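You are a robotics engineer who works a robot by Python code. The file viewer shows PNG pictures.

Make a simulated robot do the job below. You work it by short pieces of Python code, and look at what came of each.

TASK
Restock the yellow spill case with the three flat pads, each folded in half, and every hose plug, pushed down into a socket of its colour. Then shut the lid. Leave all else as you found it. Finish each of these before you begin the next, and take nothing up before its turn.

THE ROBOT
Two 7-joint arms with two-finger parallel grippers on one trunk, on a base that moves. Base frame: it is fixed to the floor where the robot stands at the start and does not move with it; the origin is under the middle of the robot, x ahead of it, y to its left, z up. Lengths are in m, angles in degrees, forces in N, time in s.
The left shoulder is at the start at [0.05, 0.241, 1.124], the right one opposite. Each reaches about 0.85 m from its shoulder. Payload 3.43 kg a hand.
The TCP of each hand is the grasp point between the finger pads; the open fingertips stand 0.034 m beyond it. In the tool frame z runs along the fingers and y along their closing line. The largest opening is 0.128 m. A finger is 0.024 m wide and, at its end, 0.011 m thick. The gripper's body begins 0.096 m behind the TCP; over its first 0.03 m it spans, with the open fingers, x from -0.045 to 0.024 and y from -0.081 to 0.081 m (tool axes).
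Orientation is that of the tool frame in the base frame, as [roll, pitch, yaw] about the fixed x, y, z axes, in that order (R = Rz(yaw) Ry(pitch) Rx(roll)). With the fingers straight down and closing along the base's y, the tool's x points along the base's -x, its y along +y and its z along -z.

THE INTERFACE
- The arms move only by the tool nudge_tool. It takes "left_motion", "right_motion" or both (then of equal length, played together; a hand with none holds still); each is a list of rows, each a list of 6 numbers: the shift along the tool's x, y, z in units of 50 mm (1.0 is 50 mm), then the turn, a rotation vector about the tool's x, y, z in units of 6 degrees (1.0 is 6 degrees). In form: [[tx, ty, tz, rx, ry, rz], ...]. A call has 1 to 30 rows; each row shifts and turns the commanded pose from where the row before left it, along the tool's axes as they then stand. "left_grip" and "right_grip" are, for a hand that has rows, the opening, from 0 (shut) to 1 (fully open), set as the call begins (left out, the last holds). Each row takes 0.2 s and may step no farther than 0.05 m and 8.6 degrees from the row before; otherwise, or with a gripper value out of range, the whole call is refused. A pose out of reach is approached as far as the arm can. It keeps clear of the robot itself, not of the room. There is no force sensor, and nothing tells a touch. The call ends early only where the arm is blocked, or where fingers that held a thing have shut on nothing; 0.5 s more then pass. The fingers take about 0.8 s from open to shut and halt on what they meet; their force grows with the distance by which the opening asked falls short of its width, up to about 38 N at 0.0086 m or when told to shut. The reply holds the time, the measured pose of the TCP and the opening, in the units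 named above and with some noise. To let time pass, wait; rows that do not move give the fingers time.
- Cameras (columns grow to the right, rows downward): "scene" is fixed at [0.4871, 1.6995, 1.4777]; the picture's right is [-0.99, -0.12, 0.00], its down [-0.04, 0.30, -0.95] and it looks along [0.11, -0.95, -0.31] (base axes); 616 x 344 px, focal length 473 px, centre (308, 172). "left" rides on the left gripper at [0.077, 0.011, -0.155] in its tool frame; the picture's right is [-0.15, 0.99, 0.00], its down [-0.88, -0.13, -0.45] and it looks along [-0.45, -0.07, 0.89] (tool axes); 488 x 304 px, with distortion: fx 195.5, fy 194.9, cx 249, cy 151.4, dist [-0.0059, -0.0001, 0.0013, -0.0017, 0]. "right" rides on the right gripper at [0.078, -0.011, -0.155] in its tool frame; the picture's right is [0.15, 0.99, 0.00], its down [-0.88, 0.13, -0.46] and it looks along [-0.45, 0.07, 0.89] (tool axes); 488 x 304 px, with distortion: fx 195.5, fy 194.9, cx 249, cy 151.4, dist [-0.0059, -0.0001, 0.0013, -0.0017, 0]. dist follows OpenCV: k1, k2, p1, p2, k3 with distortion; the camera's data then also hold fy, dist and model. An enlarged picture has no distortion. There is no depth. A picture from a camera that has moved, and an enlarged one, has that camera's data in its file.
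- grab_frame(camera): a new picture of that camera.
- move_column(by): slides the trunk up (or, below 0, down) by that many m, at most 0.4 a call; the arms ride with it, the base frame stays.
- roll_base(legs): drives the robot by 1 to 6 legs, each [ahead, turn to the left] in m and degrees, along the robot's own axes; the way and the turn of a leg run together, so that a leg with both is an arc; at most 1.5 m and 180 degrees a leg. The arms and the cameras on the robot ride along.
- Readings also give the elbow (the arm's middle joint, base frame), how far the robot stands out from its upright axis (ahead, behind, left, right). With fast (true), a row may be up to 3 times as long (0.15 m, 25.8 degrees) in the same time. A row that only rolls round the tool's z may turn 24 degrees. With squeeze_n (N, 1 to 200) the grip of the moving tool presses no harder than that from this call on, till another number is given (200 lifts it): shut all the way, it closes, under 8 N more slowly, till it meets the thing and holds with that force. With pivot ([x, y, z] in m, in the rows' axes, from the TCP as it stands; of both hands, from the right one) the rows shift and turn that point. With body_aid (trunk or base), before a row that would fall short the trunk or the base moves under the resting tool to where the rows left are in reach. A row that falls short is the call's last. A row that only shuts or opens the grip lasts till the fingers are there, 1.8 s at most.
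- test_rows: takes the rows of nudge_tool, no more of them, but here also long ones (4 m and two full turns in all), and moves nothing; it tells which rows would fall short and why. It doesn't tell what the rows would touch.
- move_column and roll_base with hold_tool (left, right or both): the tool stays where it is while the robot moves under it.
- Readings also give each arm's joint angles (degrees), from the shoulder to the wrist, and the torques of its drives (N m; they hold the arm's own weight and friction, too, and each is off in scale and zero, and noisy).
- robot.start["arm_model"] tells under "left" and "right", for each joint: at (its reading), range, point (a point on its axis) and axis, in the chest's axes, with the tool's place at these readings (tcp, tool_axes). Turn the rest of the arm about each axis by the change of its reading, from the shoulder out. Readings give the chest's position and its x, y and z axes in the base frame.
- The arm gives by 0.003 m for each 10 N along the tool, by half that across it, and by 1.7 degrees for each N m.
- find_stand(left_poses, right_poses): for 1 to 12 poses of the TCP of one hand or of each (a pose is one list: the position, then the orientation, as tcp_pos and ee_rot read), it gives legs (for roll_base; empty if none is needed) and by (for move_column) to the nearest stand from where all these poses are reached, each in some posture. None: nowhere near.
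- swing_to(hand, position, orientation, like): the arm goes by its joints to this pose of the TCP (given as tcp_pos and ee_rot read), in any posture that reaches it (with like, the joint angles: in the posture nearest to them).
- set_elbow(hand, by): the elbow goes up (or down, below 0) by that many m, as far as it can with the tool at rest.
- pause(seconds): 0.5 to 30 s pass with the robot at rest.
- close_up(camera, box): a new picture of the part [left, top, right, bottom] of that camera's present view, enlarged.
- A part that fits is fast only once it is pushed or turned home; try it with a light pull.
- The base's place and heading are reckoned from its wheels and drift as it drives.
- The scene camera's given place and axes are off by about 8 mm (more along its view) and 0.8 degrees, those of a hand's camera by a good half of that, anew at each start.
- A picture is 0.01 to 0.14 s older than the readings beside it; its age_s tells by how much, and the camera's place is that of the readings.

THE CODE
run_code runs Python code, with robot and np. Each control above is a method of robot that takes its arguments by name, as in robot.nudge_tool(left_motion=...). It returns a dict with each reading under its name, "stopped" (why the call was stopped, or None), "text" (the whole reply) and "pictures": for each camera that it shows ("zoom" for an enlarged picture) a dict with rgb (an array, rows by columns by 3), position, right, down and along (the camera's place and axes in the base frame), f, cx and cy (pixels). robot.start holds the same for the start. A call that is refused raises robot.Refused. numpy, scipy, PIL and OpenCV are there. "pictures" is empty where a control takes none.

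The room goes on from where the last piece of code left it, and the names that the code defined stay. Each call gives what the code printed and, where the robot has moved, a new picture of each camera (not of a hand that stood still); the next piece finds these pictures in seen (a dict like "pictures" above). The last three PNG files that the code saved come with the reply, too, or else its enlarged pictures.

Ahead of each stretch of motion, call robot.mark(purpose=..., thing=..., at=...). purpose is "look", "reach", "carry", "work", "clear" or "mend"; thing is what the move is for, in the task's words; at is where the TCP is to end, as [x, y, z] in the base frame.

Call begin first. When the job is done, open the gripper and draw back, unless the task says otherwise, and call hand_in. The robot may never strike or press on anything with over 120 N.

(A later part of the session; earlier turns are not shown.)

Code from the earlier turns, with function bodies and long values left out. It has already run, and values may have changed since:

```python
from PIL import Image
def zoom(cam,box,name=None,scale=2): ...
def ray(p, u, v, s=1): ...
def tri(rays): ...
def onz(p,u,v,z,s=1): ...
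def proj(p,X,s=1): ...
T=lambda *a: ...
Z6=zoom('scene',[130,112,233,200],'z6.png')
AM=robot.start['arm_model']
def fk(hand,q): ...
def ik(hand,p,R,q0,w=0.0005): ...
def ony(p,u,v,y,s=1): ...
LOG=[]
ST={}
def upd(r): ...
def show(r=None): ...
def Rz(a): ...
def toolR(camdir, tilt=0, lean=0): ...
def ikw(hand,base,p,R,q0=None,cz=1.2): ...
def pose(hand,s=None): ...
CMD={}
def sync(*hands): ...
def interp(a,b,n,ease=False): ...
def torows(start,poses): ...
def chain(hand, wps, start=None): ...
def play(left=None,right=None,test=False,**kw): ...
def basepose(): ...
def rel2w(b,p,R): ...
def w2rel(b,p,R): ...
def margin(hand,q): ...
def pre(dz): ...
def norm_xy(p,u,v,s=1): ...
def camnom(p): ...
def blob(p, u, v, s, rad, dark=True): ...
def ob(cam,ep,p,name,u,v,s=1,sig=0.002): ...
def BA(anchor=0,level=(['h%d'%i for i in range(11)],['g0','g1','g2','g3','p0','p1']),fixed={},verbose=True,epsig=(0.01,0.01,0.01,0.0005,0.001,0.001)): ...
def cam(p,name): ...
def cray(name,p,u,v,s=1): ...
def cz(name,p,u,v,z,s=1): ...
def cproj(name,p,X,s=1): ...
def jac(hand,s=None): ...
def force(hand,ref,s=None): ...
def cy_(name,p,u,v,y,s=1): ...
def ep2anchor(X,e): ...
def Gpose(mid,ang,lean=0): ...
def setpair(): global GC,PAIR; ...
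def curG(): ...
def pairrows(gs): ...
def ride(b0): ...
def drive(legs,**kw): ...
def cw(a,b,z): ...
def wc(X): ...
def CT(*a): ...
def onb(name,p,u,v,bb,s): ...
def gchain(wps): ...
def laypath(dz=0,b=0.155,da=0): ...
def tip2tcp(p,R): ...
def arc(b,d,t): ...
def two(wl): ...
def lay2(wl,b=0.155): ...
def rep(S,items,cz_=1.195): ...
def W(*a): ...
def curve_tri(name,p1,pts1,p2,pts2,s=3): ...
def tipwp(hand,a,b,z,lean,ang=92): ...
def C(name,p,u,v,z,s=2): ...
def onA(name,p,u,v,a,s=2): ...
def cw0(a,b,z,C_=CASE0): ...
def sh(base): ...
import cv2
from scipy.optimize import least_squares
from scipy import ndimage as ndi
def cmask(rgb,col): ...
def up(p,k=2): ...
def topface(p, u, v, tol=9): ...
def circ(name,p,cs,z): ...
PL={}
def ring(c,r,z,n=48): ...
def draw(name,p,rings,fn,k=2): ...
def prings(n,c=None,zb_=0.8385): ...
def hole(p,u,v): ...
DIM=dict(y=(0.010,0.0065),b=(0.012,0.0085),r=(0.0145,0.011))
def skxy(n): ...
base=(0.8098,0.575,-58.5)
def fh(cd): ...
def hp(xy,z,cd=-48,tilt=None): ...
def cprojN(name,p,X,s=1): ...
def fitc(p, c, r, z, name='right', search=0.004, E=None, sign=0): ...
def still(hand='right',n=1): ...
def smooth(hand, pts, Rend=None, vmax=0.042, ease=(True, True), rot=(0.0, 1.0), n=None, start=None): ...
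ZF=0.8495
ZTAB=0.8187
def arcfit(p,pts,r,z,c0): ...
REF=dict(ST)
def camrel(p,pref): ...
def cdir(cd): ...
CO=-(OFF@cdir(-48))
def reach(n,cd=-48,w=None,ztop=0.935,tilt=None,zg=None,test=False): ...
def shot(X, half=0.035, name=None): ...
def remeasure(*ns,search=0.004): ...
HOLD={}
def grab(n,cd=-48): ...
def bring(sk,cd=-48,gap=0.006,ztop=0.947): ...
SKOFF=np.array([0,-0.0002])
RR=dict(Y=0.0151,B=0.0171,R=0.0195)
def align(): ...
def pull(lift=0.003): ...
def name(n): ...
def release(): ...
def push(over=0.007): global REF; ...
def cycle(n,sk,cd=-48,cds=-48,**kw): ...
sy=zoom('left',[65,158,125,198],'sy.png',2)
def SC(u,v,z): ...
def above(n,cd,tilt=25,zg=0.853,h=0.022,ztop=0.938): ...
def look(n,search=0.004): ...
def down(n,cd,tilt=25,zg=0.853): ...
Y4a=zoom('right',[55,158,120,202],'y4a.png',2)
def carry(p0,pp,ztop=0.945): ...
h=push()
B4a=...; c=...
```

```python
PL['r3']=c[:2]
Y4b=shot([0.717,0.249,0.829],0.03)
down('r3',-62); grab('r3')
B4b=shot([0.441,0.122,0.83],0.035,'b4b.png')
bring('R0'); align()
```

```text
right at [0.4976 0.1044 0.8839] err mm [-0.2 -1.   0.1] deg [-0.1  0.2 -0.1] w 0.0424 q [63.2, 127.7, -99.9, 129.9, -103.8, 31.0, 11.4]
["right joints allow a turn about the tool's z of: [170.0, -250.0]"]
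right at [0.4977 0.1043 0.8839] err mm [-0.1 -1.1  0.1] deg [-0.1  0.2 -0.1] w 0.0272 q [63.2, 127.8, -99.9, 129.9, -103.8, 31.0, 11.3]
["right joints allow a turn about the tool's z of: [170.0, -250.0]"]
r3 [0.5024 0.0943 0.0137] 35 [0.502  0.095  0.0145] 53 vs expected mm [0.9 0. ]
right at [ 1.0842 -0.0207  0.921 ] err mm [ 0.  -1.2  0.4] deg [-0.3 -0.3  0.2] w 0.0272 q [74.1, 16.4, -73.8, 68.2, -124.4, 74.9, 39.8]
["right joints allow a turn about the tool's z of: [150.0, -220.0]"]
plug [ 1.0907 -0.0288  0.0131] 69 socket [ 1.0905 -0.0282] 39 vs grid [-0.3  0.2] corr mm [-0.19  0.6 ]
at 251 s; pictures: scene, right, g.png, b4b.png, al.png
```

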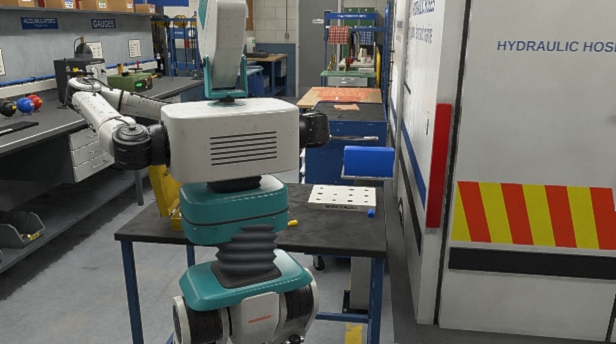

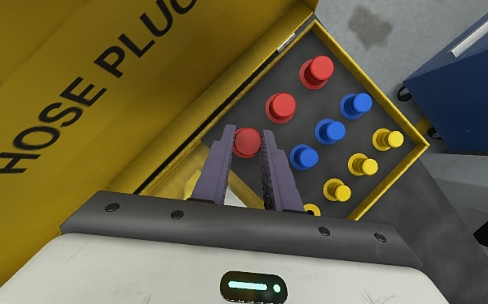

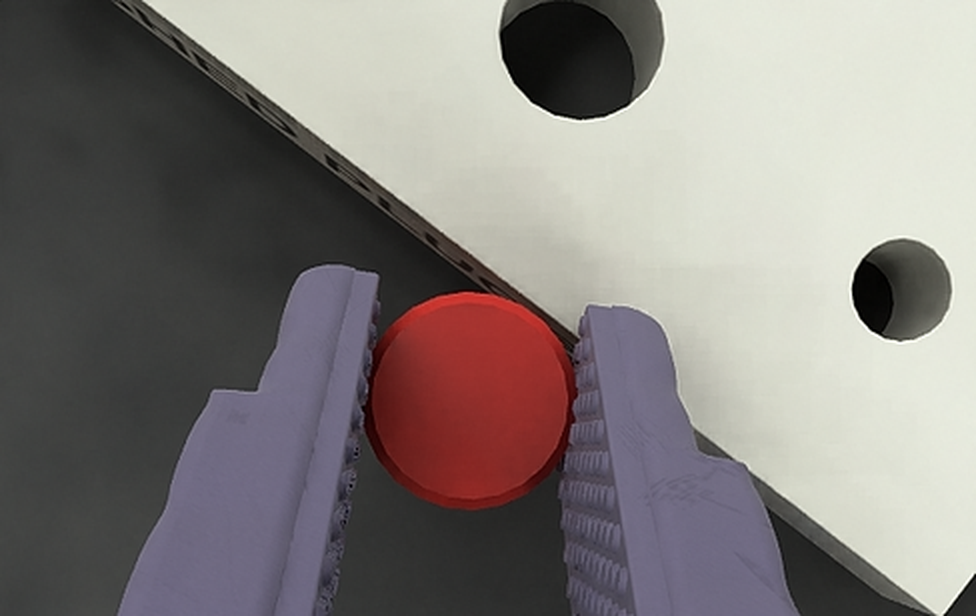

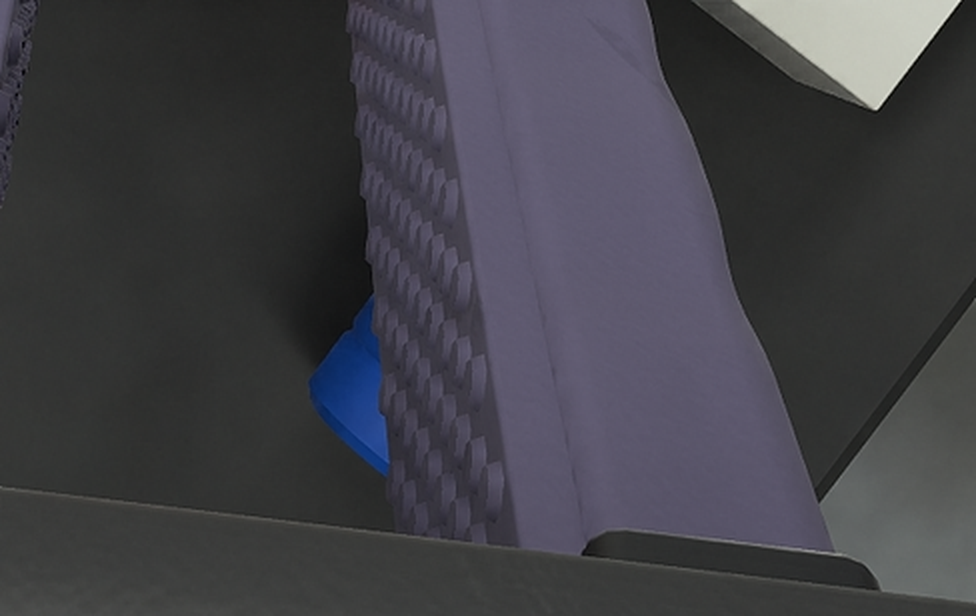

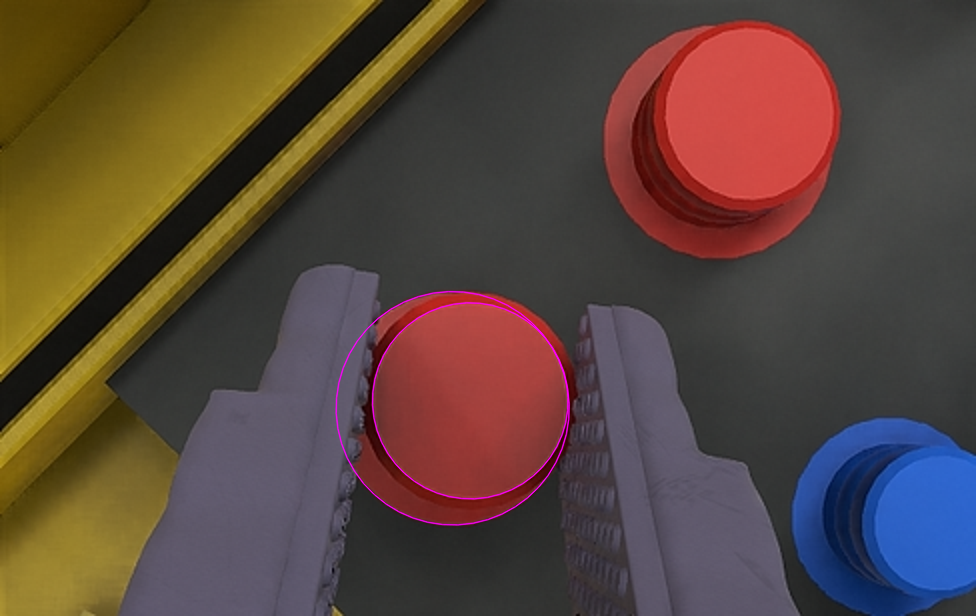

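```python
h=push()
def plug_hulls(col,T,ax,Hh=0.024,H=0.045):
    rh,rs=DIM[col]; ax=ax/np.linalg.norm(ax); e1=np.cross(ax,[0.3,0.2,1.0]); e1/=np.linalg.norm(e1); e2=np.cross(ax,e1); t=np.linspace(0,2*np.pi,40,endpoint=False)
    rg=lambda s,r: T+ax*s+r*(np.cos(t)[:,None]*e1+np.sin(t)[:,None]*e2)
    return [np.vstack([rg(0,rh-0.0014),rg(0.0014,rh),rg(Hh-0.001,rh),rg(Hh,rh-0.001)]),np.vstack([rg(Hh,rs),rg(H-0.003,rs),rg(H,rs-0.002)])]
def sil_pts(name,p,col,thr=0.22,near=None):
    s=cv2.GaussianBlur(cmask(p['rgb'],col).astype(np.float32),(0,0),0.8); m=s>thr; l,n=ndi.label(m)
    k=np.argmax(np.bincount(l.ravel())[1:])+1
    if near is not None:
        uv=cproj(name,p,near).round().astype(int); k=l[uv[1],uv[0]] or k
    m=ndi.binary_fill_holes(l==k); cs=max(cv2.findContours(m.astype(np.uint8),cv2.RETR_EXTERNAL,cv2.CHAIN_APPROX_NONE)[0],key=len)[:,0]
    # keep only edges against the dark table
    g=p['rgb'].astype(float); out=ndi.binary_dilation(m,iterations=5)&~ndi.binary_dilation(m,iterations=3); fing=(g[...,2]-g[...,1]>7)&(g[...,0]-g[...,1]>2)&out
    bad=ndi.binary_dilation(ndi.binary_opening(fing,iterations=1)|fing,iterations=5); return cs[~bad[cs[:,1],cs[:,0]]][::3].astype(float)
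def sil_res(name,p,pts,hulls):
    d=[]
    for Hx in hulls:
        hl=cv2.convexHull(cprojN(name,p,Hx).astype(np.float32)); d.append([cv2.pointPolygonTest(hl,(float(u),float(v)),True) for u,v in pts])
    return np.max(d,0)-0.5
def axis(az,pit=0): return np.r_[fh(az)*np.cos(np.radians(pit)),-np.sin(np.radians(pit))]
def fitlying(col,views,x0,free=(0,1,3)):
    V=[(nm,p,sil_pts(nm,p,col)) for nm,p in views]; x0=np.array(x0,float); sc=np.array([1e-3,1e-3,1e-3,1,1,1e-3,1e-3]); free=list(free)
    def full(y): x=x0.copy(); x[free]+=y*sc[free]; return x
    f=lambda y: np.concatenate([sil_res(nm,p,pts,plug_hulls(col,full(y)[:3],axis(*full(y)[3:5]),*full(y)[5:7])) for nm,p,pts in V])
    s=least_squares(lambda y:f(y-10),np.full(len(free),10.),loss='soft_l1',diff_step=0.005); x=full(s.x-10); print(x.round(4),'rms px %.2f'%np.sqrt(np.mean(s.fun**2))); return x
y0=[0.699,0.236,ZTAB+0.010,36,0,0.024,0.045]
xa=fitlying('y',[('right',Y4a)],y0,(0,1,3,5,6)); xb=fitlying('y',[('right',Y4b)],y0,(0,1,3,5,6)); xc=fitlying('y',[('left',sy)],y0,(0,1,3,5,6))
xb4=fitlying('b',[('right',B4a)],[0.441,0.143,ZTAB+0.012,-90,0,0.024,0.045])
draw('right',Y4a,[h_[i*40:(i+1)*40] for h_ in plug_hulls('y',xa[:3],axis(xa[3]),*xa[5:7]) for i in range(len(h_)//40)],'o1.png')
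draw('right',B4a,[h_[i*40:(i+1)*40] for h_ in plug_hulls('b',xb4[:3],axis(xb4[3])) for i in range(len(h_)//40)],'o2.png')
```

```text
right at [ 1.0843 -0.02    0.8925] err mm [ 0.3 -1.1  0.4] deg [0.1 0.1 0.2] w 0.0272 q [71.9, 15.7, -74.9, 66.2, -125.6, 72.2, 39.6]
["right joints allow a turn about the tool's z of: [150.0, -220.0]"]
force [-1.8 -0.4  1. ] above expected seat mm -0.6
[ 0.6975  0.2334  0.8287 36.6706  0.      0.0248  0.0461] rms px 1.14
[ 0.6972  0.2331  0.8287 36.6381  0.      0.0249  0.046 ] rms px 0.96
[ 0.6979  0.2351  0.8287 36.6677  0.      0.0247  0.0463] rms px 0.87
[  0.4423   0.1421   0.8307 -91.3935   0.       0.024    0.045 ] rms px 2.51
at 253 s; pictures: scene, right, o1.png, o2.png
```

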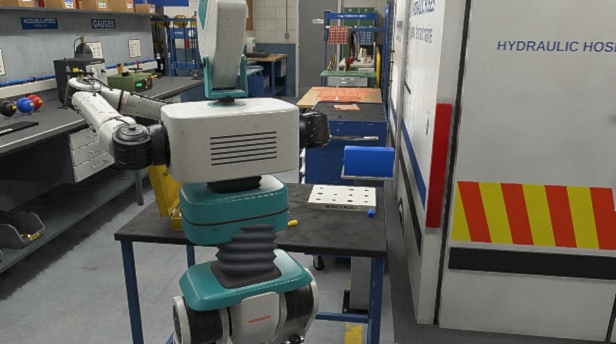

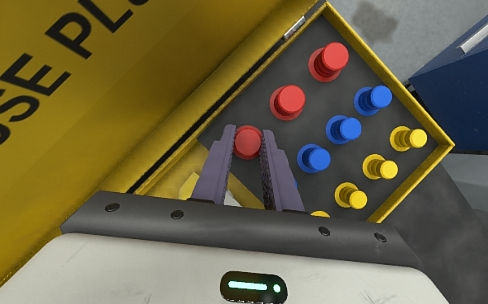

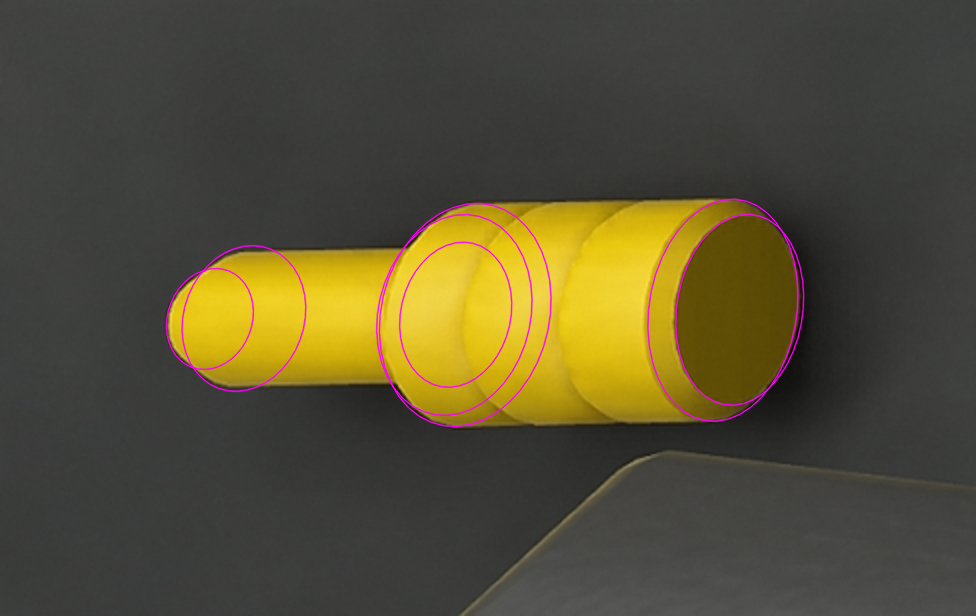

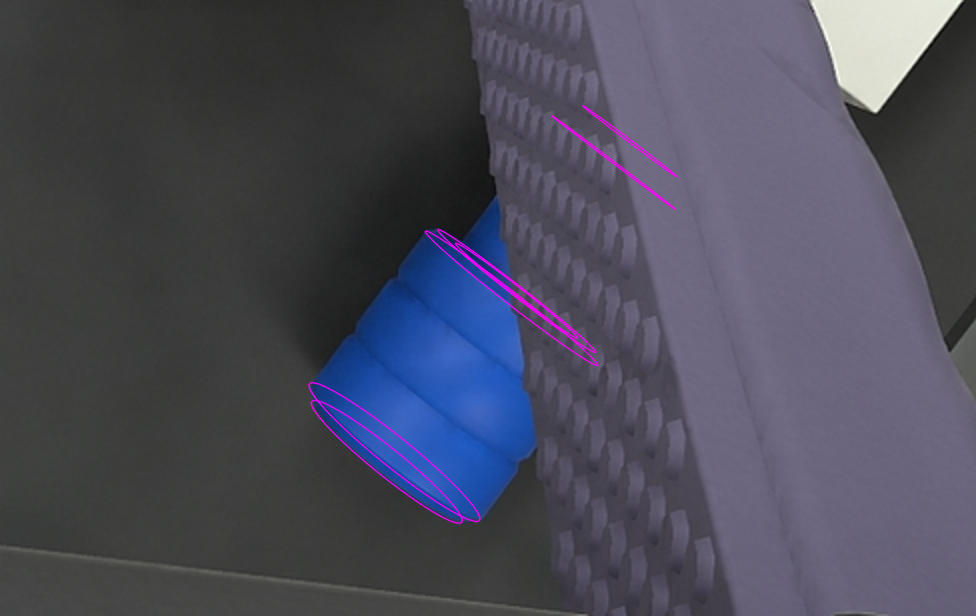

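```python
LY=dict(y4=dict(T=np.array([0.6975,0.2335,ZTAB+0.010]),az=36.7),b4=dict(T=np.array([0.4423,0.1421,ZTAB+0.012]),az=-91.2))
def lying_grasp(n,tau,camup=True,s0=None,h0=None):
    T,az=LY[n]['T'],LY[n]['az']; rh=DIM[n[0]][0]; t=np.radians(tau)
    h0=-rh+0.0025+0.012*np.sin(t) if h0 is None else h0; s0=0.0205-0.012*np.cos(t) if s0 is None else s0
    cd=az if camup else az+180; R=toolR(cd,-tau if camup else tau)
    tip=T+axis(az)*s0+[0,0,h0]+np.r_[CO*cdir(cd),0]
    return tip2tcp(tip,R),R
def lying_place(n,p,R,sk,lean_az,gap=0.006):
    # turn so that the plug points down and the hand leans toward lean_az
    T,ax=LY[n]['T'],axis(LY[n]['az']); A=np.c_[ax,np.cross([0,0,1.],ax),[0,0,1.]]
    l=np.r_[fh(lean_az),0]; B=np.c_[[0,0,-1.],np.cross(l,[0,0,-1.]),l]; Q=B@A.T
    top=np.r_[skxy(sk)+SKOFF,ZF+gap+0.0448]; return top+Q@(p-T),Q@R,top
def scan(p,R,qs):
    out=[]
    rng=np.random.default_rng(0); lo,hi=np.array(AM['right']['range']).T
    for i in range(40):
        q,e,pts=ikw('right',base,p,R,np.clip(np.array(qs)+rng.normal(0,25,7),lo+3,hi-3),cz=1.194)
        if e<0.001: out.append((np.minimum(q-lo,hi-q).min(),q.round(0),pts[3].round(2)))
    out.sort(key=lambda x:-x[0])
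    for o in out[:3]: print('    margin %.0f'%o[0],o[1],o[2])
    if not out: print('    none')
p,R=lying_grasp('y4',45); print('y4 pick'); scan(p,R,[62,98,-103,120,-52,50,-104])
for la in (120,135,150):
    pp_,Rp,top=lying_place('y4',p,R,'Y0',la); print('y4 place',la,pp_.round(3)); scan(pp_,Rp,[70,45,-86,105,-130,55,-125])
for tau in (35,40,45):
    p,R=lying_grasp('b4',tau,False); print('b4 pick',tau); scan(p,R,[60,130,-110,135,-140,25,-130])
    pp_,Rp,top=lying_place('b4',p,R,'B0',120); print('b4 place'); scan(pp_,Rp,[70,35,-86,105,-130,55,60])
```

```text
y4 pick
    margin 23 [   9.  100.  -55.  121.  -42.   44. -111.] [0.37 0.24 1.23]
    margin 23 [  21.   99.  -65.  121.  -45.   46. -109.] [0.37 0.25 1.22]
    margin 23 [  25.   98.  -68.  121.  -46.   46. -109.] [0.36 0.25 1.22]
y4 place 120 [ 0.948 -0.012  0.912]
    margin 18 [  95.   42. -118.  111. -146.   60.  -84.] [0.59 0.1  1.2 ]
    margin 18 [  94.   42. -117.  111. -146.   60.  -85.] [0.59 0.1  1.2 ]
    margin 18 [  94.   42. -117.  111. -146.   60.  -85.] [0.59 0.1  1.2 ]
y4 place 135 [ 0.944 -0.016  0.912]
    margin 20 [  80.   53.  -99.  111. -144.   50. -113.] [0.53 0.11 1.15]
    margin 20 [  76.   53.  -94.  111. -144.   52. -116.] [0.53 0.12 1.14]
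    margin 20 [  76.   53.  -94.  111. -144.   52. -116.] [0.53 0.12 1.14]
y4 place 150 [ 0.94  -0.021  0.912]
    margin 36 [  88.   56. -109.  106. -128.   32. -136.] [0.52 0.12 1.18]
    margin 35 [  89.   56. -111.  106. -129.   31. -135.] [0.52 0.12 1.18]
    margin 35 [  87.   56. -107.  106. -128.   32. -137.] [0.52 0.12 1.18]
b4 pick 35
    margin 5 [  77.  142. -125.  136. -157.   29. -116.] [0.34 0.5  1.24]
    margin 5 [  75.  141. -125.  136. -159.   28. -113.] [0.34 0.49 1.24]
    margin 5 [  78.  142. -125.  136. -156.   29. -117.] [0.34 0.5  1.23]
b4 place
    margin 5 [  90.   30. -118.  105. -159.   66.  107.] [0.66 0.1  1.18]
    margin 4 [  89.   30. -117.  105. -160.   66.  107.] [0.66 0.1  1.18]
    margin 4 [  89.   30. -117.  105. -160.   66.  106.] [0.66 0.1  1.18]
b4 pick 40
    margin 2 [ -60.  130.  -57.  136.  -45.  -78. -170.] [0.51 0.13 1.28]
    margin 2 [ -60.  130.  -57.  136.  -45.  -78. -170.] [0.51 0.13 1.28]
    margin 2 [ -60.  130.  -57.  136.  -45.  -78. -170.] [0.51 0.13 1.28]
b4 place
    margin 13 [  93.   29. -118.  103. -151.   63.  103.] [0.66 0.1  1.2 ]
    margin 13 [  92.   29. -118.  103. -151.   63.  103.] [0.66 0.1  1.2 ]
    margin 13 [  92.   30. -117.  103. -151.   63.  103.] [0.66 0.1  1.2 ]
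b4 pick 45
    none
b4 place
    margin 23 [  97.   28. -121.  101. -141.   59.  100.] [0.67 0.1  1.22]
    margin 23 [  96.   28. -120.  101. -141.   59.   99.] [0.67 0.1  1.22]
    margin 23 [  95.   29. -118.  101. -141.   60.   98.] [0.66 0.1  1.21]
at 253 s; pictures: none, as the robot has not moved
```

```python
release()
pg,Rg=lying_grasp('y4',45); p0=CMD['right'][0]; d=pg-p0; d[2]=0; u=d/np.linalg.norm(d)
pts=[p0+[0,0,0.026]-CMD['right'][1][:,2]*[1,1,0]*0.006,np.r_[(p0+u*0.05)[:2],0.94],np.r_[(pg-u*0.07)[:2],0.925],pg+[0,0,0.035]-Rg[:,2]*0.004,pg+[0,0,0.012],pg]
Rr=smooth('right',pts,Rg,rot=(0.06,0.88),vmax=0.04); print(len(Rr),np.array([x[0]+x[1][:,2]*0.034 for x in Rr]).round(3))
r=play(right=Rr,test=True)
if 'every row is in reach' in r['text']:
    robot.mark(purpose='reach',thing='yellow hose plug',at=pg.tolist())
    play(right=Rr,right_grip=0.034/0.128)
    g=zoom('right',[200,85,300,165],'g.png',2)
    x=fitlying('y',[('right',g)],np.r_[LY['y4']['T'],36.7,0,0.0245,0.046],(0,1,3))
```

```text
right at [ 1.0844 -0.0197  0.8924] err mm [ 0.4 -0.8  0.3] deg [0.  0.1 0.2] w 0.0422 q [71.9, 15.6, -75.0, 66.2, -125.6, 72.2, 39.6]
["right joints allow a turn about the tool's z of: [150.0, -220.0]"]
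17 [[ 1.093 -0.029  0.874]
 [ 1.085 -0.023  0.897]
 [ 1.057 -0.004  0.909]
 [ 1.027  0.017  0.91 ]
 [ 0.997  0.038  0.91 ]
 [ 0.967  0.06   0.91 ]
 [ 0.937  0.082  0.909]
 [ 0.907  0.104  0.909]
 [ 0.876  0.127  0.907]
 [ 0.845  0.149  0.906]
 [ 0.813  0.171  0.904]
 [ 0.781  0.192  0.901]
 [ 0.748  0.213  0.897]
 [ 0.717  0.232  0.884]
 [ 0.705  0.241  0.859]
 [ 0.706  0.242  0.839]
 [ 0.706  0.242  0.83 ]]
every row is in reach
right at [0.6863 0.227  0.8539] err mm [-0.6 -0.5  0.2] deg [ 0.2 -0.1  0.2] w 0.0342 q [38.5, 97.6, -80.5, 120.2, -47.8, 48.1, -106.8]
["right joints allow a turn about the tool's z of: [280.0, -60.0]"]
[ 0.6999  0.2338  0.8287 36.7032  0.      0.0245  0.046 ] rms px 0.60
at 257 s; pictures: scene, right, g.png
```

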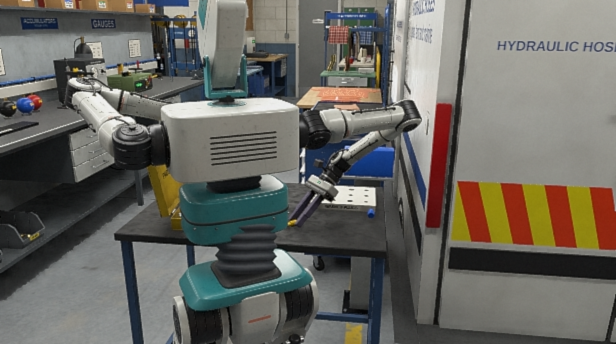

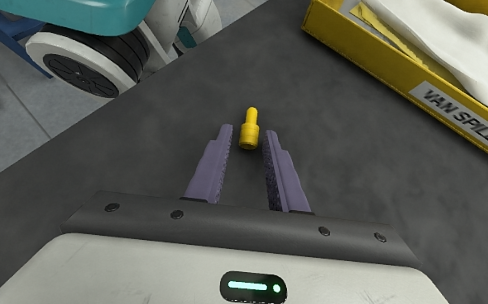

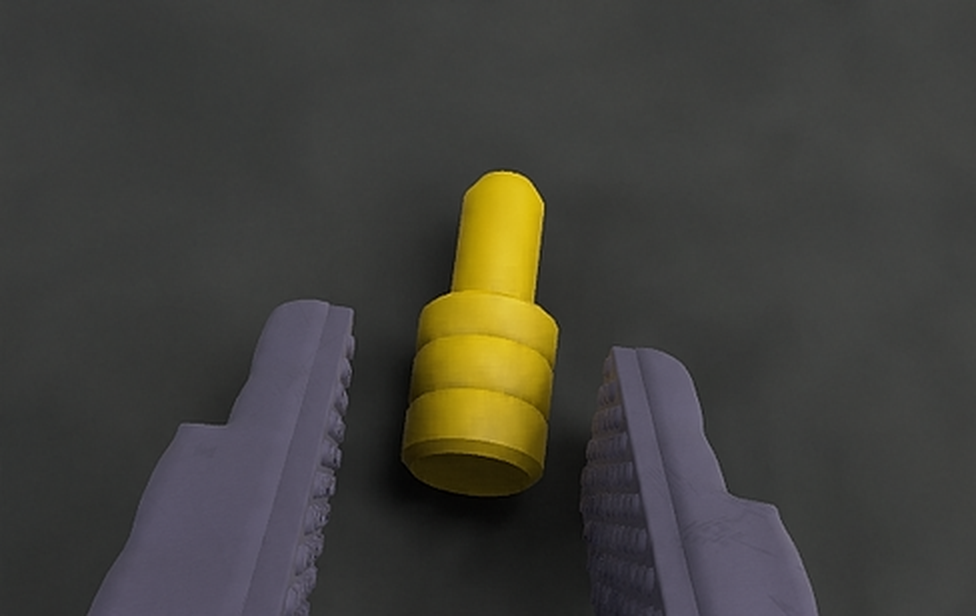

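```python
LY['y4']['T']=np.r_[x[:2],ZTAB+0.010]
pg,Rg=lying_grasp('y4',45); pg=pg+[0.0005,0.0004,0]
play(right=[(pg,Rg)]); play(right=still(),right_grip=0.0)
g=zoom('right',[200,85,300,165],'g.png',2)
x=fitlying('y',[('right',g)],np.r_[LY['y4']['T'],36.7,0,0.0245,0.046],(0,1,3))
x2=fitlying('y',[('right',g)],np.r_[LY['y4']['T'],36.7,0,0.0245,0.046],(0,1,3,4))
draw('right',g,[h_[i*40:(i+1)*40] for h_ in plug_hulls('y',x[:3],axis(*x[3:5]),*x[5:7]) for i in range(len(h_)//40)],'o1.png')
```

```text
right at [0.6893 0.2274 0.8538] err mm [-0.6 -0.8  0.1] deg [ 0.1 -0.   0.1] w 0.0342 q [38.5, 97.2, -80.2, 120.4, -48.5, 47.8, -105.8]
["right joints allow a turn about the tool's z of: [280.0, -70.0]"]
right at [0.6893 0.2275 0.8544] err mm [-0.6 -0.7  0.7] deg [ 0.1 -0.   0.1] w 0.0181 q [38.5, 97.3, -80.2, 120.5, -48.4, 47.8, -105.8]
["right joints allow a turn about the tool's z of: [280.0, -70.0]"]
[ 0.6999  0.2338  0.8287 36.083   0.      0.0245  0.046 ] rms px 0.72
[ 0.6997  0.2337  0.8287 36.0914 -1.2657  0.0245  0.046 ] rms px 0.65
at 259 s; pictures: scene, right, g.png, o1.png
```

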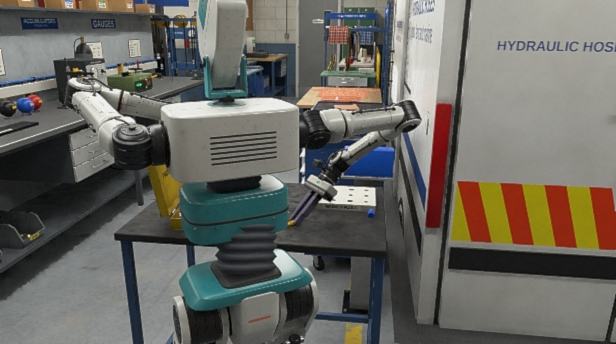

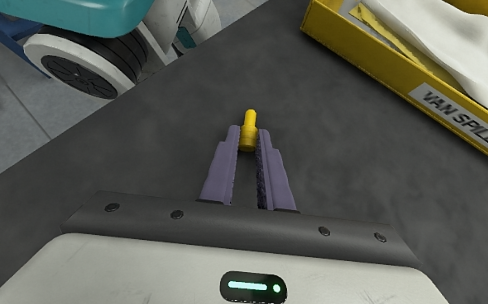

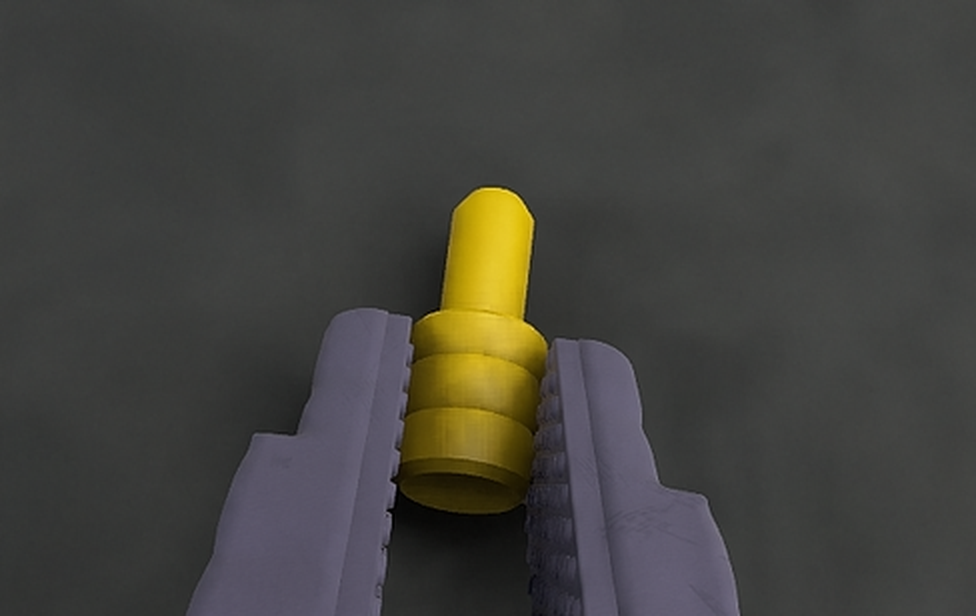

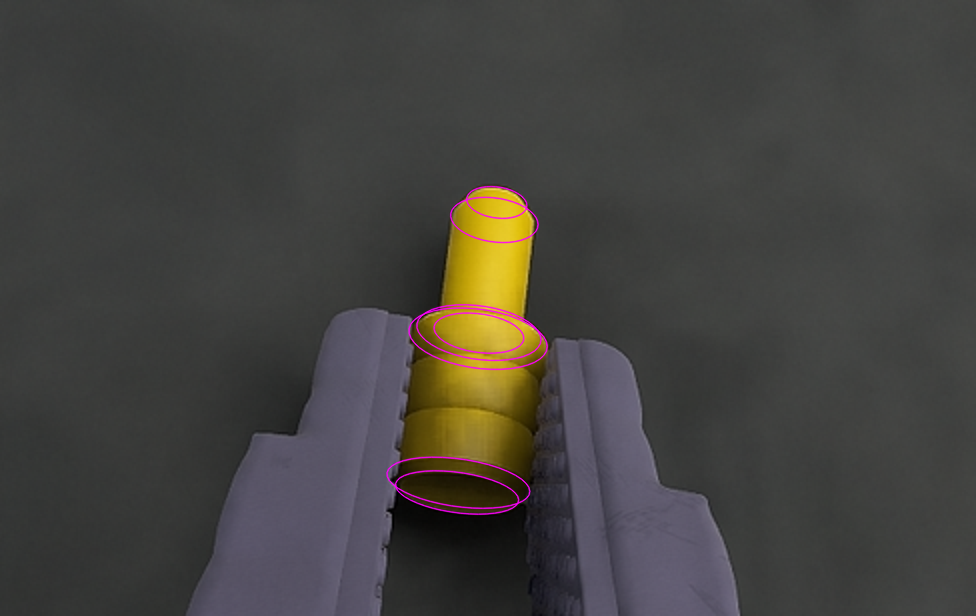

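```python
LY['y4']['T']=np.r_[x[:2],ZTAB+0.010]; LY['y4']['az']=36.3
pm=CMD['right'][0]+[-0.0006,-0.00075,0.0003]; Rm=CMD['right'][1]
pp,Rp,top=lying_place('y4',pm,Rm,'Y0',142,gap=0.007)
HOLD.update(n='y4',sk='Y0',gap=0.007,top=top,cd=142-180,Tt=Rm.T@(LY['y4']['T']-pm),At=Rm.T@axis(36.3))
pp=pp-[0.0005,-0.0007,0]
p0=CMD['right'][0]; d=pp-p0; d[2]=0; u=d/np.linalg.norm(d)
pts=[p0+[0,0,0.035],np.r_[(p0+u*0.05)[:2],0.935],np.r_[(pp-u*0.07)[:2],0.955],pp+[0,0,0.02]-u*0.005,pp]
Rr=smooth('right',pts,Rp,rot=(0.04,0.93)); print(len(Rr)); print(np.array([np.r_[a+b@(HOLD['Tt']+0.045*HOLD['At']),a+b@[0.078,-0.011,-0.155]] for a,b in Rr]).round(3))
r=play(right=Rr,test=True)
if 'every row is in reach' in r['text']:
    robot.mark(purpose='carry',thing='yellow hose plug',at=pp.tolist())
    play(right=Rr)
    g=zoom('right',[200,70,300,150],'g.png',2)
```

```text
20
[[ 0.737  0.261  0.837  0.64   0.204  1.027]
 [ 0.736  0.262  0.853  0.64   0.209  1.045]
 [ 0.736  0.259  0.872  0.645  0.22   1.07 ]
 [ 0.745  0.248  0.886  0.657  0.223  1.087]
 [ 0.757  0.232  0.894  0.671  0.223  1.097]
 [ 0.77   0.214  0.896  0.685  0.22   1.1  ]
 [ 0.785  0.196  0.897  0.698  0.217  1.099]
 [ 0.799  0.176  0.897  0.711  0.212  1.096]
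 [ 0.814  0.156  0.896  0.722  0.206  1.091]
 [ 0.829  0.135  0.896  0.733  0.198  1.084]
 [ 0.845  0.114  0.895  0.742  0.189  1.076]
 [ 0.861  0.093  0.895  0.752  0.178  1.067]
 [ 0.877  0.071  0.895  0.76   0.165  1.057]
 [ 0.894  0.049  0.895  0.769  0.149  1.047]
 [ 0.912  0.027  0.895  0.777  0.132  1.036]
 [ 0.929  0.005  0.893  0.785  0.113  1.021]
 [ 0.947 -0.016  0.887  0.793  0.093  1.003]
 [ 0.959 -0.029  0.875  0.802  0.079  0.987]
 [ 0.961 -0.031  0.862  0.804  0.076  0.974]
 [ 0.962 -0.032  0.856  0.805  0.076  0.968]]
every row is in reach
right at [ 0.9417 -0.0183  0.9136] err mm [ 0.6 -1.1 -0. ] deg [ 0.2  0.1 -0.2] w 0.0181 q [56.9, 53.6, -69.7, 108.9, -138.3, 52.9, -138.7]
["right joints allow a turn about the tool's z of: [360.0, -90.0]"]
at 263 s; pictures: scene, right, g.png
```

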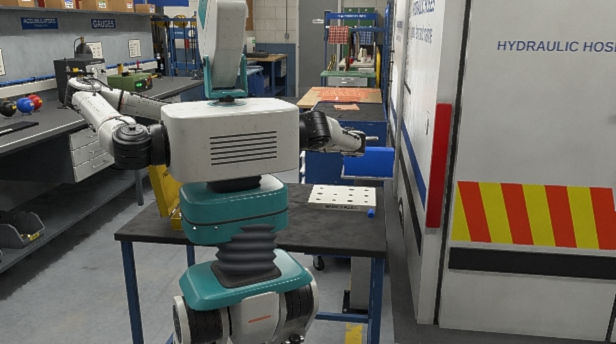

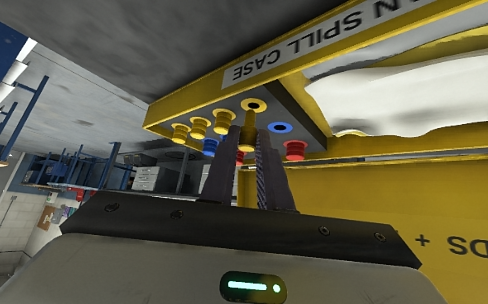

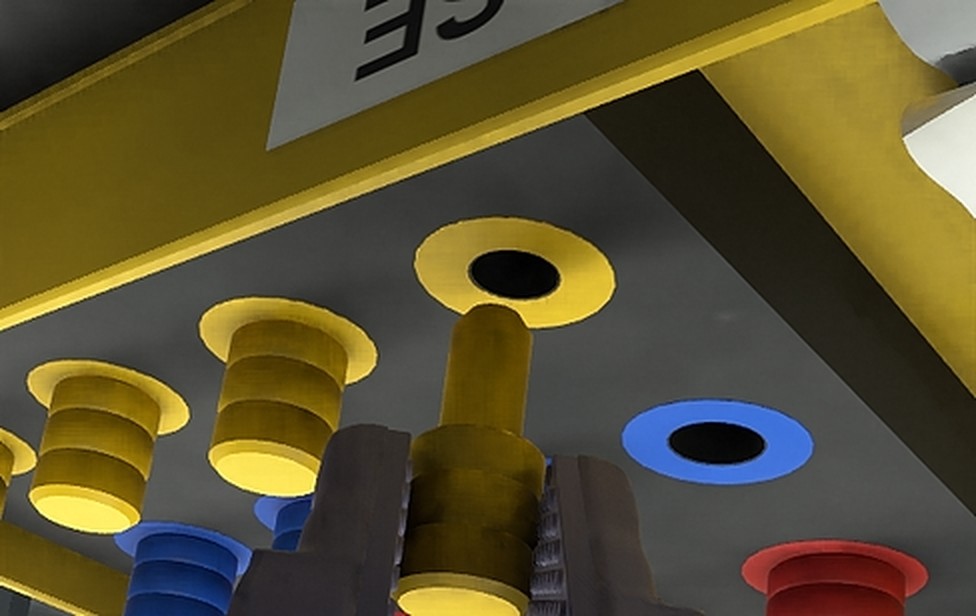

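```python
for z in (0.848,0.8495,0.851):
    S={n:fitc(g,skxy(n),RR[n[0]],z,search=0.006) for n in ('Y0','B0','Y1','Y2')}
    print(z,{n:(((s[0][:2]-skxy(n))*1000).round(1).tolist(),round(s[0][2]*1000,2),s[1]) for n,s in S.items()},'Y0-B0 %.1f'%(1000*np.linalg.norm(S['Y0'][0][:2]-S['B0'][0][:2])))
print(np.linalg.norm(skxy('Y0')-skxy('B0')))
p,R=pose('right'); T=p+R@HOLD['Tt']; A=R@HOLD['At']; print('top',T.round(4),'axis',A.round(4),'tip',(T+A*0.0455).round(4),((T+A*0.0455)[:2]-skxy('Y0'))*1000)
s0=fitc(g,skxy('Y0'),0.0151,ZF,search=0.006)[0]
draw('right',g,[h_[i*40:(i+1)*40] for h_ in plug_hulls('y',T,A,0.0245,0.046) for i in range(len(h_)//40)]+[ring(s0,0.0151,ZF),ring(T+A*0.046,0.0065,ZF)],'o1.png')
```

```text
0.848 {'Y0': ([2.8, -0.4], np.float64(15.09), 62), 'B0': ([3.0, -0.3], np.float64(17.02), 61), 'Y1': ([2.7, -0.5], np.float64(15.1), 51), 'Y2': ([2.6, -0.5], np.float64(15.1), 49)} Y0-B0 62.3
0.8495 {'Y0': ([0.8, 0.9], np.float64(14.91), 62), 'B0': ([0.2, 1.0], np.float64(16.81), 61), 'Y1': ([0.7, 1.4], np.float64(14.92), 50), 'Y2': ([0.5, 2.1], np.float64(14.91), 49)} Y0-B0 61.5
0.851 {'Y0': ([-1.2, 2.3], np.float64(14.72), 62), 'B0': ([-2.6, 2.3], np.float64(16.6), 62), 'Y1': ([-1.4, 3.4], np.float64(14.73), 50), 'Y2': ([-1.6, 4.6], np.float64(14.73), 46)} Y0-B0 60.7
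0.06210008051524566
top [ 0.9623 -0.033   0.9012] axis [-0.0022  0.0028 -1.    ] tip [ 0.9622 -0.0329  0.8557] [-0.0737 -0.5076]
at 263 s; pictures: o1.png
```

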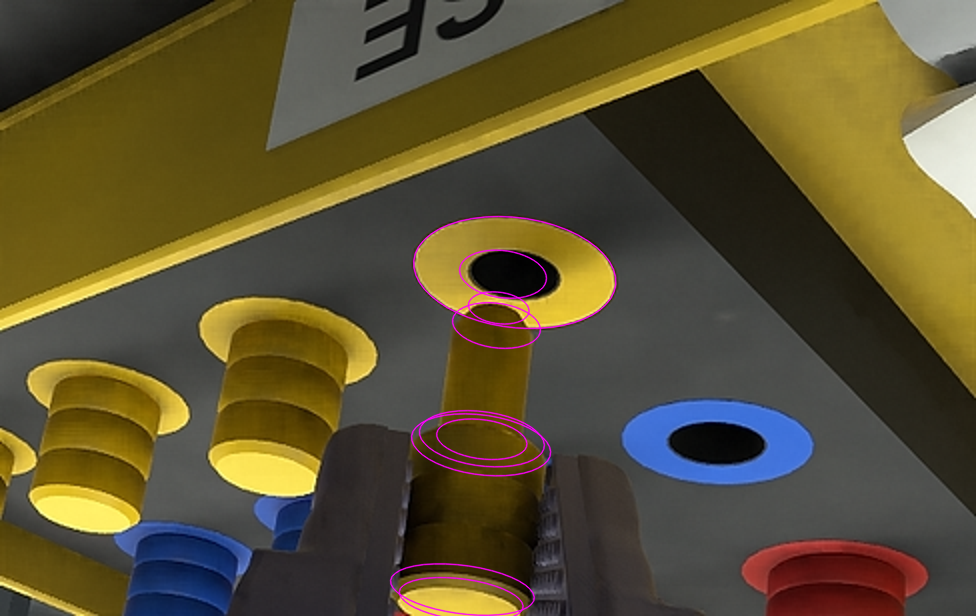

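```python
def push2(corr,gap,cd):
    global REF
    REF=dict(ST); p=CMD['right'][0]+np.r_[corr,0]; f3=np.r_[fh(cd),0]; dz=gap+0.0212; HOLD['seat']=p-[0,0,dz]
    robot.mark(purpose='work',thing=name(HOLD['n']),at=HOLD['seat'].tolist())
    play(right=chain('right',[(p+[0,0,-0.001],None,1),(p+[0,0,-(gap-0.003)],None,1),(p+[0,0,-(gap+0.007)],None,2)]))
    e=pose('right')[0]-CMD['right'][0]; print(force('right',REF).round(1))
    if e[2]>0.002: print('did not enter'); return None
    play(right=chain('right',[(p+[0,0,-dz+0.002],None,2),(p+[0,0,-dz-0.006]+f3*0.0005,None,1),(p+[0,0,-dz-0.006]+f3*0.0005,None,1),(p+[0,0,-dz-0.001],None,1)]))
    h=pose('right')[0][2]-HOLD['seat'][2]; print('force',force('right',REF).round(1),'above expected seat mm %.1f'%(h*1000)); return h
h=push2(0.0012*fh(-38)+0.0027*cdir(-38),0.0075,-38)
g=zoom('right',[200,70,300,150],'g.png',2)
```

```text
right at [ 0.9437 -0.0169  0.8989] err mm [-0.  -1.1 -0.2] deg [ 0.3  0.2 -0.2] w 0.0181 q [55.4, 52.8, -70.2, 107.8, -140.2, 51.7, -138.0]
["right joints allow a turn about the tool's z of: [360.0, -90.0]"]
[-2.2  1.1  0.4]
right at [ 0.9433 -0.0167  0.8854] err mm [-0.4 -0.9  1.5] deg [ 0.  -0.  -0.2] w 0.018 q [53.8, 52.4, -70.6, 106.8, -142.3, 49.9, -137.3]
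["right joints allow a turn about the tool's z of: [360.0, -90.0]"]
force [-1.9  1.   2.5] above expected seat mm 0.5
at 265 s; pictures: scene, right, g.png
```

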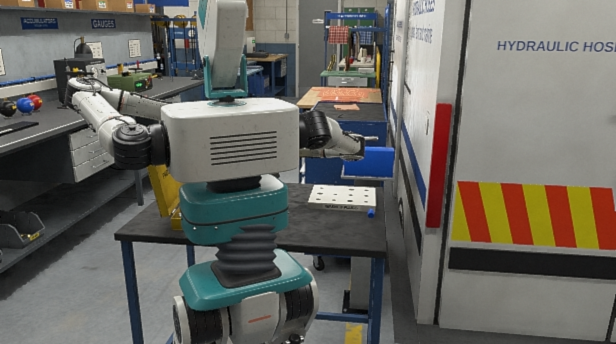

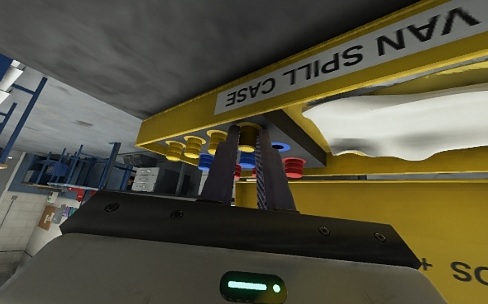

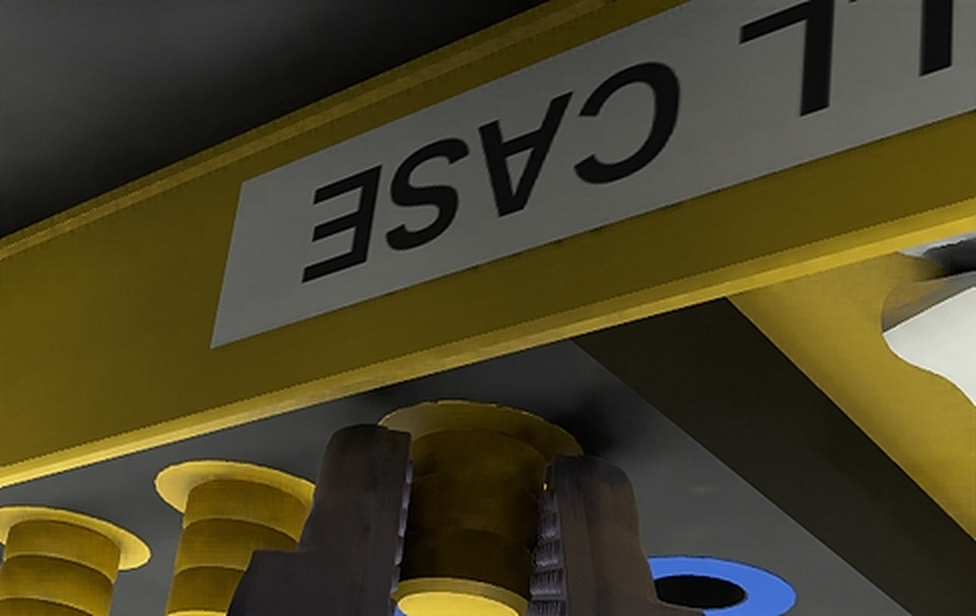

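```python
tabX=cw(0.262,0.256,1.095)
cands=[]
for k,vv in list(globals().items()):
    if isinstance(vv,dict) and 'rgb' in vv and 'along' in vv and np.linalg.norm(np.array(vv['position'])-[0.4871,1.6995,1.4777])<0.05:
        uv=cproj('scene',vv,[1.175,0.08,1.09]); H_,W_=vv['rgb'].shape[:2]
        if 0<uv[0]<W_ and 0<uv[1]<H_: cands.append((vv['f'],k,uv.round(0)))
print(sorted(cands,key=lambda x:-x[0]))
out=[]
for i,L_ in enumerate(LOG):
    for cn in ('left','right'):
        P_=(L_.get('pictures') or {}).get(cn)
        if P_:
            O,M=cam(P_,cn); X=np.array([1.175,0.06,1.09]); uv=cproj(cn,P_,X)
            if (X-O)@M[:,2]>0.05 and 5<uv[0]<483 and 5<uv[1]<215: out.append((i,cn,round(L_['t']),uv.round(0),round(np.linalg.norm(X-O),2)))
print(out)
st=robot.start['pictures']['scene']; uv=cproj('scene',st,[1.175,0.08,1.09]); print(uv)
Image.fromarray(st['rgb']).crop((int(uv[0])-50,int(uv[1])-25,int(uv[0])+110,int(uv[1])+100)).resize((960,750),Image.LANCZOS).save('st.png')
```

```text
[(1847.3, 'Z6', array([273.,  86.])), (1250.5, 'Z1', array([275.,  50.])), (472.6, 'sc', array([172., 134.])), (472.6, 'zs', array([172., 134.]))]
[]
[172.2374 133.6954]
at 265 s; pictures: st.png
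```

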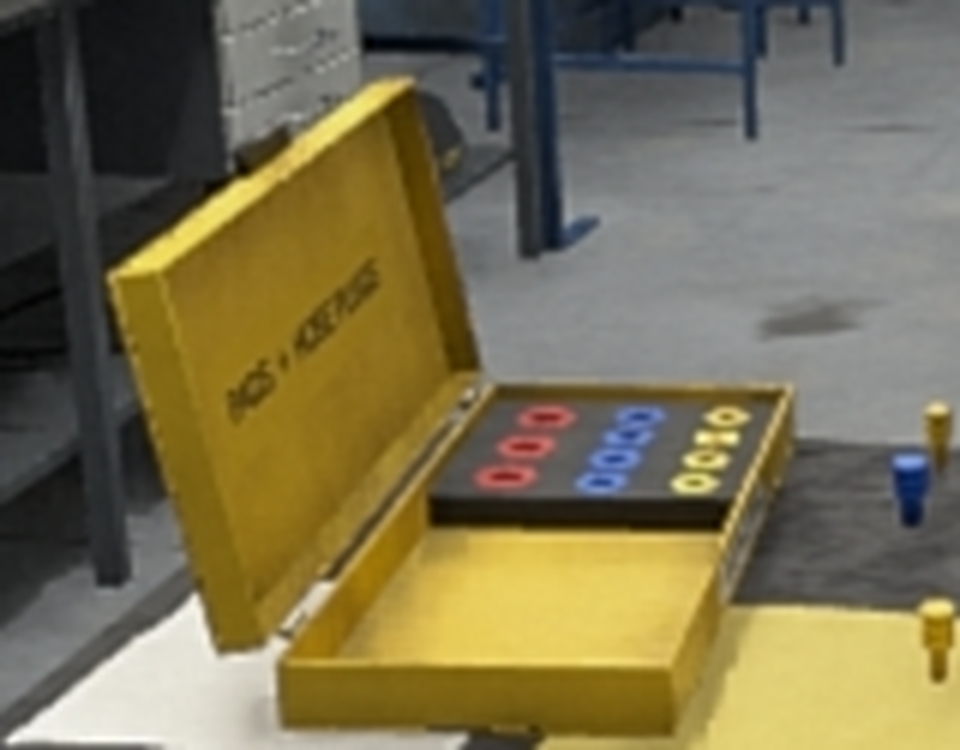

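```python
Image.fromarray(Z6['rgb']).resize((1232,688),Image.LANCZOS).save('z6.png')
Image.fromarray(Z6['rgb']).crop((215,50,335,140)).resize((1080,810),Image.BICUBIC).point(lambda v:min(255,int(255*(v/255)**0.6))).save('z6c.png')
```

```text
at 265 s; pictures: z6.png, z6c.png
```

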